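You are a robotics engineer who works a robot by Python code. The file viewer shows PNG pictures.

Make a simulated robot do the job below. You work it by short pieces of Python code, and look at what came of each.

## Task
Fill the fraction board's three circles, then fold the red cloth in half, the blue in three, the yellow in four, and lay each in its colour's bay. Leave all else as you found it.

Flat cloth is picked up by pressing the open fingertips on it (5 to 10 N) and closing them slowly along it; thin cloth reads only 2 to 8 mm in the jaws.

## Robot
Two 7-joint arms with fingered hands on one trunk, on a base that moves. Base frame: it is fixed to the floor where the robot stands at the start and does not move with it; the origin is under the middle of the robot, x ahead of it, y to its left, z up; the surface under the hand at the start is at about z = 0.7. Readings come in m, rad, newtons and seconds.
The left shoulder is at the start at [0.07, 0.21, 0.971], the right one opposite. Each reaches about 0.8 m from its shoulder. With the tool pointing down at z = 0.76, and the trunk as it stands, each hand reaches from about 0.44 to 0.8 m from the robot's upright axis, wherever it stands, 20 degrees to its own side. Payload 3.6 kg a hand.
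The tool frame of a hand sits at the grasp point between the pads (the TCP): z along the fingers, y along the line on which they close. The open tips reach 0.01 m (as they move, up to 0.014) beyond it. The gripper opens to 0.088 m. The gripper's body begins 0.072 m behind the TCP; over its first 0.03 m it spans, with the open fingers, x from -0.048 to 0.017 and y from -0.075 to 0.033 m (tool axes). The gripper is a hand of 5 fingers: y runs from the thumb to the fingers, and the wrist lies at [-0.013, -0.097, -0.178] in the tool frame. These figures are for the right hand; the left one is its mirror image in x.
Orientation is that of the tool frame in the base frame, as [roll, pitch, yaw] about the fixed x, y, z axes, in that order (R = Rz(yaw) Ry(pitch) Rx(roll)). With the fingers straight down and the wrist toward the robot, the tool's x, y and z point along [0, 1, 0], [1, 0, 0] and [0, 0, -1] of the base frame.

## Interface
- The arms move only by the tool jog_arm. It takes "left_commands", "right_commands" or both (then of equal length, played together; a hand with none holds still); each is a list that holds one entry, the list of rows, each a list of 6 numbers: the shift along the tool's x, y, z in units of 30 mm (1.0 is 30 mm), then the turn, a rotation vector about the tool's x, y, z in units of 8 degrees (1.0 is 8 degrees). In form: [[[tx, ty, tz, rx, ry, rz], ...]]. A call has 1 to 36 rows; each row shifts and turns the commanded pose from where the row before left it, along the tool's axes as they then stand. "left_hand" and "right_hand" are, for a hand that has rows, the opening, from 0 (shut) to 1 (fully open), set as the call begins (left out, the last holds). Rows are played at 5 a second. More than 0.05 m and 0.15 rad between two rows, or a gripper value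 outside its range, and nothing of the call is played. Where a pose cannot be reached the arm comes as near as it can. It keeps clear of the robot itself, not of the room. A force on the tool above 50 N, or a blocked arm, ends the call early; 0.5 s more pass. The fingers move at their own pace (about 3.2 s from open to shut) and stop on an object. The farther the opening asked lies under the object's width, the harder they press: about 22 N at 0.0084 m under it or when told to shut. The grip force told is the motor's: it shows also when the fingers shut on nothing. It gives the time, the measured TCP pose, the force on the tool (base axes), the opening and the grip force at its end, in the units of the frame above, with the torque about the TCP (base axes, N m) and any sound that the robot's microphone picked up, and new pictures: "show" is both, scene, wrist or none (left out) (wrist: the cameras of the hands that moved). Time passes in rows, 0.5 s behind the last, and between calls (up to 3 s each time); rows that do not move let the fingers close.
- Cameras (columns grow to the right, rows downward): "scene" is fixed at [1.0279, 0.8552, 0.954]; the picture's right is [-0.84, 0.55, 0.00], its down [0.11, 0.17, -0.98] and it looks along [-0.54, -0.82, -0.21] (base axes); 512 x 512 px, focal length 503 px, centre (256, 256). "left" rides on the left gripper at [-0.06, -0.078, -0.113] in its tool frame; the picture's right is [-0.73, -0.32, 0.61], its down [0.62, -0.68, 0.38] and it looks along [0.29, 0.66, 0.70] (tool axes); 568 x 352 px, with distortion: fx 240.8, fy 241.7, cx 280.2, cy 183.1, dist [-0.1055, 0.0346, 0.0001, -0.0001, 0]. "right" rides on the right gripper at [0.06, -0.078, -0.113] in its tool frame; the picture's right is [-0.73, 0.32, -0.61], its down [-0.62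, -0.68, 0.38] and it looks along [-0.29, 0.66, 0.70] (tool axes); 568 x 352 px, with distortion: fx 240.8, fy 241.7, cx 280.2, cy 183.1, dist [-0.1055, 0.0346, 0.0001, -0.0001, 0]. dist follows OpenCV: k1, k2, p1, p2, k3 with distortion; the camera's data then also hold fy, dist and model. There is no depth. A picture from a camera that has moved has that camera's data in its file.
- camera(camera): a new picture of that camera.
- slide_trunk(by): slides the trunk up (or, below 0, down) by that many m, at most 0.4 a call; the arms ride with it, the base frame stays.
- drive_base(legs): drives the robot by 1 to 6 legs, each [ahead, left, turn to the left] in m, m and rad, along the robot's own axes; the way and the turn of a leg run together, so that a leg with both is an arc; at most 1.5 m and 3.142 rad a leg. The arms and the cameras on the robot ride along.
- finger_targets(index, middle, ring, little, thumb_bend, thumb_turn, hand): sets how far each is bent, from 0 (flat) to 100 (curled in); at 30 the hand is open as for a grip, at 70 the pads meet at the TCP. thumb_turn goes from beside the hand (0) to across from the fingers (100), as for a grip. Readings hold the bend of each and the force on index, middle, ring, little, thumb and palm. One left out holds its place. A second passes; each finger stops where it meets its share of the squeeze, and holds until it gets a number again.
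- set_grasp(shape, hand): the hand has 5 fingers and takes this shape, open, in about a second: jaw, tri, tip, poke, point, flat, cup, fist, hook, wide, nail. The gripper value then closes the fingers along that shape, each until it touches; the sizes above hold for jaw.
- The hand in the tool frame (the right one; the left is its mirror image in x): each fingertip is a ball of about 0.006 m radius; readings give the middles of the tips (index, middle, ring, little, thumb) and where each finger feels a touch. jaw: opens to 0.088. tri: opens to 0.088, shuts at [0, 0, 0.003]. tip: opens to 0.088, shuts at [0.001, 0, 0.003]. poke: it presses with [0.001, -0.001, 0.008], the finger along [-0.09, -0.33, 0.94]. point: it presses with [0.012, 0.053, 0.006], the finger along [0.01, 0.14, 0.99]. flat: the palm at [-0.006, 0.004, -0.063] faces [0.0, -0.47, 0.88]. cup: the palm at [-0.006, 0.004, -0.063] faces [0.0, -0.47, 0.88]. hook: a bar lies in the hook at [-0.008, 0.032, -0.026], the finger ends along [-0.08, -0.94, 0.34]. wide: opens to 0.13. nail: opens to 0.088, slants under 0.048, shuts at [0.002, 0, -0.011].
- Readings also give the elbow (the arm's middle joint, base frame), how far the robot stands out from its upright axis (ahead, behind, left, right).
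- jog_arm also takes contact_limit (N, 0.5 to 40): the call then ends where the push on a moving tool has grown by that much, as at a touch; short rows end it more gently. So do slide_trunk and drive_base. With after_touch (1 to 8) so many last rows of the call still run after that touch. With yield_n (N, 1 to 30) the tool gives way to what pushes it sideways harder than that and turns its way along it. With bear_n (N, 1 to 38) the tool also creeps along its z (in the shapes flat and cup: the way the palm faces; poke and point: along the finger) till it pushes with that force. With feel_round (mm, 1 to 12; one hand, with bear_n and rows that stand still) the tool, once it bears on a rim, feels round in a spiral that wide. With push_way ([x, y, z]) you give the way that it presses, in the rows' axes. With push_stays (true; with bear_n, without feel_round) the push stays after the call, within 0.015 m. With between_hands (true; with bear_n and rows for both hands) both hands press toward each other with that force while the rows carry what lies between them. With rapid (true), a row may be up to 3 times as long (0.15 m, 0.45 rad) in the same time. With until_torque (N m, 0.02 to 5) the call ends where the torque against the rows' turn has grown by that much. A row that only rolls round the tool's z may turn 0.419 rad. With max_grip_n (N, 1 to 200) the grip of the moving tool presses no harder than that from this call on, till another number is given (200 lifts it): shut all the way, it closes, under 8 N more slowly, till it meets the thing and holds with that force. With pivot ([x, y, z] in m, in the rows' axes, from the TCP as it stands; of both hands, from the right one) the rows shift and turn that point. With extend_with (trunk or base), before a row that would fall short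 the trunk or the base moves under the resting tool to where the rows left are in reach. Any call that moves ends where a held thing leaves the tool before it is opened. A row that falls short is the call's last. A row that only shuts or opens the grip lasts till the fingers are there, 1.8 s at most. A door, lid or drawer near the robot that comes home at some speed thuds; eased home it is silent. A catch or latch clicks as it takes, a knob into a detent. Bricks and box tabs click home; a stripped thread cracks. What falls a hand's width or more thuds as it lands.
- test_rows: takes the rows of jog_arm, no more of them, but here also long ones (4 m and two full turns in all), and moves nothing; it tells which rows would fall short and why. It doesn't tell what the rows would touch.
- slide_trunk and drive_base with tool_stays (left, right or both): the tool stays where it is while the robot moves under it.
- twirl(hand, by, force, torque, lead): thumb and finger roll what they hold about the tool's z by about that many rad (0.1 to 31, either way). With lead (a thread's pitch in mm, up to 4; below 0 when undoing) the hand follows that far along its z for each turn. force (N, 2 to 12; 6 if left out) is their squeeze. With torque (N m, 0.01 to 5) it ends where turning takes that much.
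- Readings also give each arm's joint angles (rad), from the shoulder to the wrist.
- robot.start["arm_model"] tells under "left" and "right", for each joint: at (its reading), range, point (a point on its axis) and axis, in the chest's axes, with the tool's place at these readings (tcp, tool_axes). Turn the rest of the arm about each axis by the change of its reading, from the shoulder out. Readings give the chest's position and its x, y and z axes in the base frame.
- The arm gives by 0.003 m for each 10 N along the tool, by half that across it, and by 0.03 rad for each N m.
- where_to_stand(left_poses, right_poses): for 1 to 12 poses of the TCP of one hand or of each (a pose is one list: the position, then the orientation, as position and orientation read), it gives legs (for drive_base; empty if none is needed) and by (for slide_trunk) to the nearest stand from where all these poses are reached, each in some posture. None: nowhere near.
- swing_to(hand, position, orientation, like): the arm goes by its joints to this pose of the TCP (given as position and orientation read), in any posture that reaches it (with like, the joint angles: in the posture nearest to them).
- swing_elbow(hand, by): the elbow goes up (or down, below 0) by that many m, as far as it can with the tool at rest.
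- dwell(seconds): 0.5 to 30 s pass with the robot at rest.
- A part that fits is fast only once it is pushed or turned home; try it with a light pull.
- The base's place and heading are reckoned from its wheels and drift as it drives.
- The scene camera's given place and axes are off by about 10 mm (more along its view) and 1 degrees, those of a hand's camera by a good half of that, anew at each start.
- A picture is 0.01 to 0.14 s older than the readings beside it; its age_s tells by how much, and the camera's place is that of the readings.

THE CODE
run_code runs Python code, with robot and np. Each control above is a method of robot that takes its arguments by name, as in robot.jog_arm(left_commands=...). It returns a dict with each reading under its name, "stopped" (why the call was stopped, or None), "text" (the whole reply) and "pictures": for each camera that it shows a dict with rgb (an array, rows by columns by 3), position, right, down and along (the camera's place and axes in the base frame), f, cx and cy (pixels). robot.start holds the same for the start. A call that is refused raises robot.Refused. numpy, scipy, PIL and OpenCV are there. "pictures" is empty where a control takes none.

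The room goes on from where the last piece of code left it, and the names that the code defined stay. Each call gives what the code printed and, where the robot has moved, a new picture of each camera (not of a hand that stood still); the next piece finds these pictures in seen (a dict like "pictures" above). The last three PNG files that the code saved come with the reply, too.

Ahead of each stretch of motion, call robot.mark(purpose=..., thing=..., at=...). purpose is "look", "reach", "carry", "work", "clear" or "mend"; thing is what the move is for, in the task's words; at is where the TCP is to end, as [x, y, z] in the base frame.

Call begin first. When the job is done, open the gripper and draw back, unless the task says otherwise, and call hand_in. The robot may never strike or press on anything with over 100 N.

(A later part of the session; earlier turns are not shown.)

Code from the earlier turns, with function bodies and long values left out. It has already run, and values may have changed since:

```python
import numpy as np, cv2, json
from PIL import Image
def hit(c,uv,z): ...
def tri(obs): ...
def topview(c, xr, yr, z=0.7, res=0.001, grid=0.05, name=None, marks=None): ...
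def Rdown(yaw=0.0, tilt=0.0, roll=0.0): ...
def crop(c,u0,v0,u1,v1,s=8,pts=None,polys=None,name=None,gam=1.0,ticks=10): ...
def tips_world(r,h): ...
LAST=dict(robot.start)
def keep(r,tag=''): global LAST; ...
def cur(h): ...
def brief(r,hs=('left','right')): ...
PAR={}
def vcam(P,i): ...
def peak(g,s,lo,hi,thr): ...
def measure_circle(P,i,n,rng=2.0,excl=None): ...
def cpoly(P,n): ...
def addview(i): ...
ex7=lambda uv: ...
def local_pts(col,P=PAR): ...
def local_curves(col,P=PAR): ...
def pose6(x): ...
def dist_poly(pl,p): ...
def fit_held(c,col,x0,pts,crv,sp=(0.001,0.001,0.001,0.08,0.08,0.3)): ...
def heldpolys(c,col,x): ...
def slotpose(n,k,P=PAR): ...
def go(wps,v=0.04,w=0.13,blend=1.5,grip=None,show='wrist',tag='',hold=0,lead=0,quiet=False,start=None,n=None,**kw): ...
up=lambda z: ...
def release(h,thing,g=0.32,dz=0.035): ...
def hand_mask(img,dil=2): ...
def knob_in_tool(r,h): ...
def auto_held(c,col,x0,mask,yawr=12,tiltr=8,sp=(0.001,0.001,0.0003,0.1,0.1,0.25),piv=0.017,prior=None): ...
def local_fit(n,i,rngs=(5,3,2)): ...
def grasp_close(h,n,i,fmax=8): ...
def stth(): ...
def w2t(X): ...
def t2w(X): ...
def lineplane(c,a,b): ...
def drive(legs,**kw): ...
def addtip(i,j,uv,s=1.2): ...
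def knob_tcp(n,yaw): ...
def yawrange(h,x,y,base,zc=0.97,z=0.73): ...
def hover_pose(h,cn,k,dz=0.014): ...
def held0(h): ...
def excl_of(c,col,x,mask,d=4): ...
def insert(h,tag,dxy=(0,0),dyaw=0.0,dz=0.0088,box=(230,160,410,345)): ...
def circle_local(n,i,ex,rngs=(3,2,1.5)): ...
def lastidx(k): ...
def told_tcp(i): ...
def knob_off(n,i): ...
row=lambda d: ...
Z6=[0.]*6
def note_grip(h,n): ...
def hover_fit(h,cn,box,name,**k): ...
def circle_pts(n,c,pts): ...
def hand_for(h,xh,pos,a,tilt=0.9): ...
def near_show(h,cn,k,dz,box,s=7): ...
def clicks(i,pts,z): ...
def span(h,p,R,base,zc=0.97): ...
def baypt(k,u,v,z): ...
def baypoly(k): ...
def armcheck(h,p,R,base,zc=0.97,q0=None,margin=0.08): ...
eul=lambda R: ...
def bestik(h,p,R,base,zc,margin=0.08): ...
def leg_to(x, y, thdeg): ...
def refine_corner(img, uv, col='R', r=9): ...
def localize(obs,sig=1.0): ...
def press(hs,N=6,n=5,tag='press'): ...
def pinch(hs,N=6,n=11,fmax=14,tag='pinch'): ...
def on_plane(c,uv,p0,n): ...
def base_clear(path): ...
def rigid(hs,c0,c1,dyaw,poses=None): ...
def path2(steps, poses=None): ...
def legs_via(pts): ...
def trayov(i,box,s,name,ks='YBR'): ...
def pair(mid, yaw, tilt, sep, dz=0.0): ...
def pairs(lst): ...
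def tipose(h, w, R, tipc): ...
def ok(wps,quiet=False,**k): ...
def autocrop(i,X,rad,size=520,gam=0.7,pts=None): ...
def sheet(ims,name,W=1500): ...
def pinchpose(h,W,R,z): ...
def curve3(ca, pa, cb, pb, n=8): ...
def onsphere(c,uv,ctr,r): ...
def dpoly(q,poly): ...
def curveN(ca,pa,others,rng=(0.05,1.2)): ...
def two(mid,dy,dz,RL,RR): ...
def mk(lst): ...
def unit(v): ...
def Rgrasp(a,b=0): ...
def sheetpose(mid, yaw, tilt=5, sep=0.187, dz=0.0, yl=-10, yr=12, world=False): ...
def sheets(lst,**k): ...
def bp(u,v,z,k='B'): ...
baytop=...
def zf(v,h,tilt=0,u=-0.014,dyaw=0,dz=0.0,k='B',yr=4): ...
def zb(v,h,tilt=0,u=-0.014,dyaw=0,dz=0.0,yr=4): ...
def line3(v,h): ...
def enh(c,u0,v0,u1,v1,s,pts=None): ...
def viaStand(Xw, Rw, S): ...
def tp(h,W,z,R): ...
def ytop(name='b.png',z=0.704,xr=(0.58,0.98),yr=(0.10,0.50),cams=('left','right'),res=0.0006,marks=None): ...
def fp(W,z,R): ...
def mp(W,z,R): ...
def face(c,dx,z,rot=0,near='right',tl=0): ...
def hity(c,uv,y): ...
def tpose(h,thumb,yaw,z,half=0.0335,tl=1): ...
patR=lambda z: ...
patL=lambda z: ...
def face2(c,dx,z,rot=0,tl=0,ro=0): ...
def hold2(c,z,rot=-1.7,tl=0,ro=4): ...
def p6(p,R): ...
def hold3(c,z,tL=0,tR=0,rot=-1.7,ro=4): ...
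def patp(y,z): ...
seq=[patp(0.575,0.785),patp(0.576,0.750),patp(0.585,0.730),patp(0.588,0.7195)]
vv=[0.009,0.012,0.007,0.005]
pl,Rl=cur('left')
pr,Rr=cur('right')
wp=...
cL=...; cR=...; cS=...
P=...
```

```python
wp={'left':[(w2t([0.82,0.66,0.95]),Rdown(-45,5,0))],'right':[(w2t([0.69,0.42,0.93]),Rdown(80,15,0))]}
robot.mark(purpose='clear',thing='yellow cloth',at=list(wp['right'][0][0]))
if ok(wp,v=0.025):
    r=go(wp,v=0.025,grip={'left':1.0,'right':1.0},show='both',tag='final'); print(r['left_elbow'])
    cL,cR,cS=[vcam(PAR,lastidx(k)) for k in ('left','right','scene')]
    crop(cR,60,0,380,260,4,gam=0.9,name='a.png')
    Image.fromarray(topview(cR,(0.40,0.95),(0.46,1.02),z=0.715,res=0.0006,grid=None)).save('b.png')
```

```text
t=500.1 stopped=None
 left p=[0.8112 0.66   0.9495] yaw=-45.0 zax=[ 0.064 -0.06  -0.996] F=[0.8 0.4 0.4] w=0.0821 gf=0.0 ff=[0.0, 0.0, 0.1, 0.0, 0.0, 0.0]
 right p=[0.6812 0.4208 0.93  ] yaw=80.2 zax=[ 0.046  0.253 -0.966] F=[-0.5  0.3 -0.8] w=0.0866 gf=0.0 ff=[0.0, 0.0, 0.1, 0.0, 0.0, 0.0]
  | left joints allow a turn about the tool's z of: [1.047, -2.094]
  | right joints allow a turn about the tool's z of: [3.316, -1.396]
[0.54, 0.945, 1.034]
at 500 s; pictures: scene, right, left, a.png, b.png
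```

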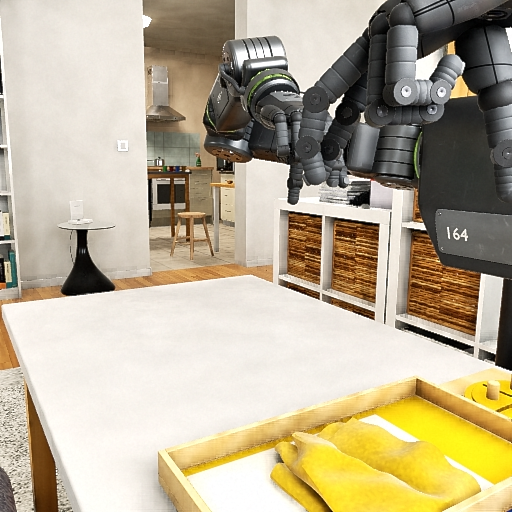

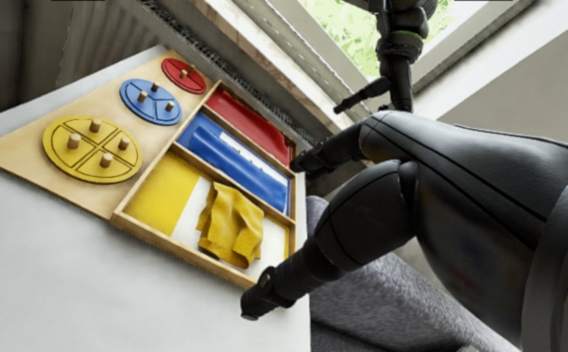

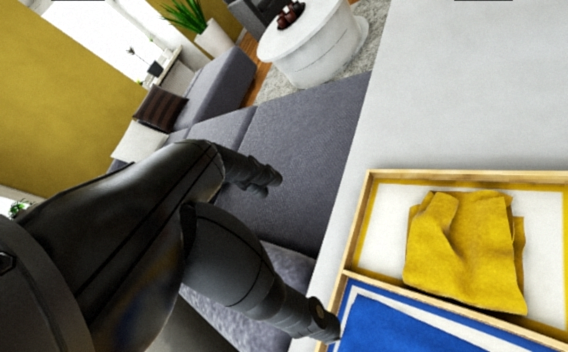

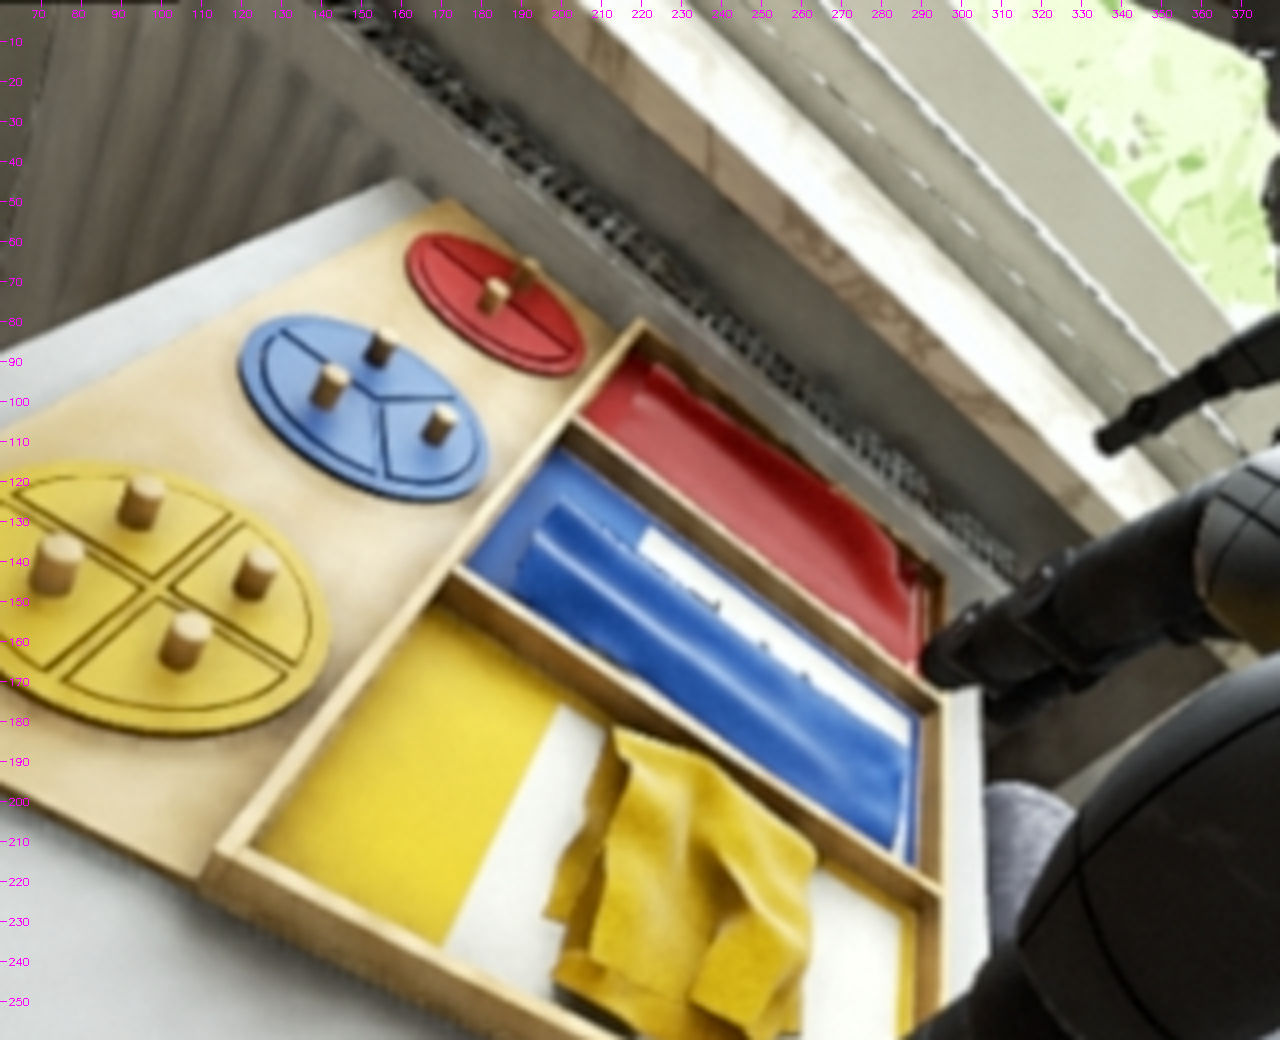

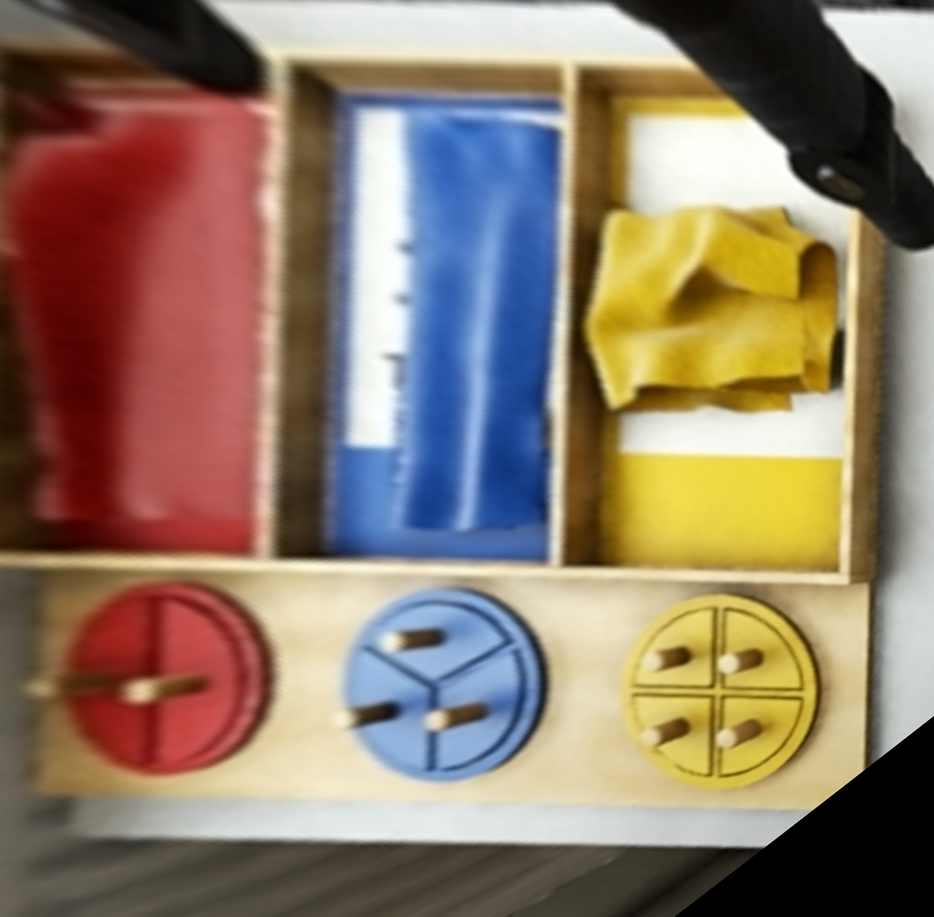

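Request:
hand_in()

```text
Handed in.
```

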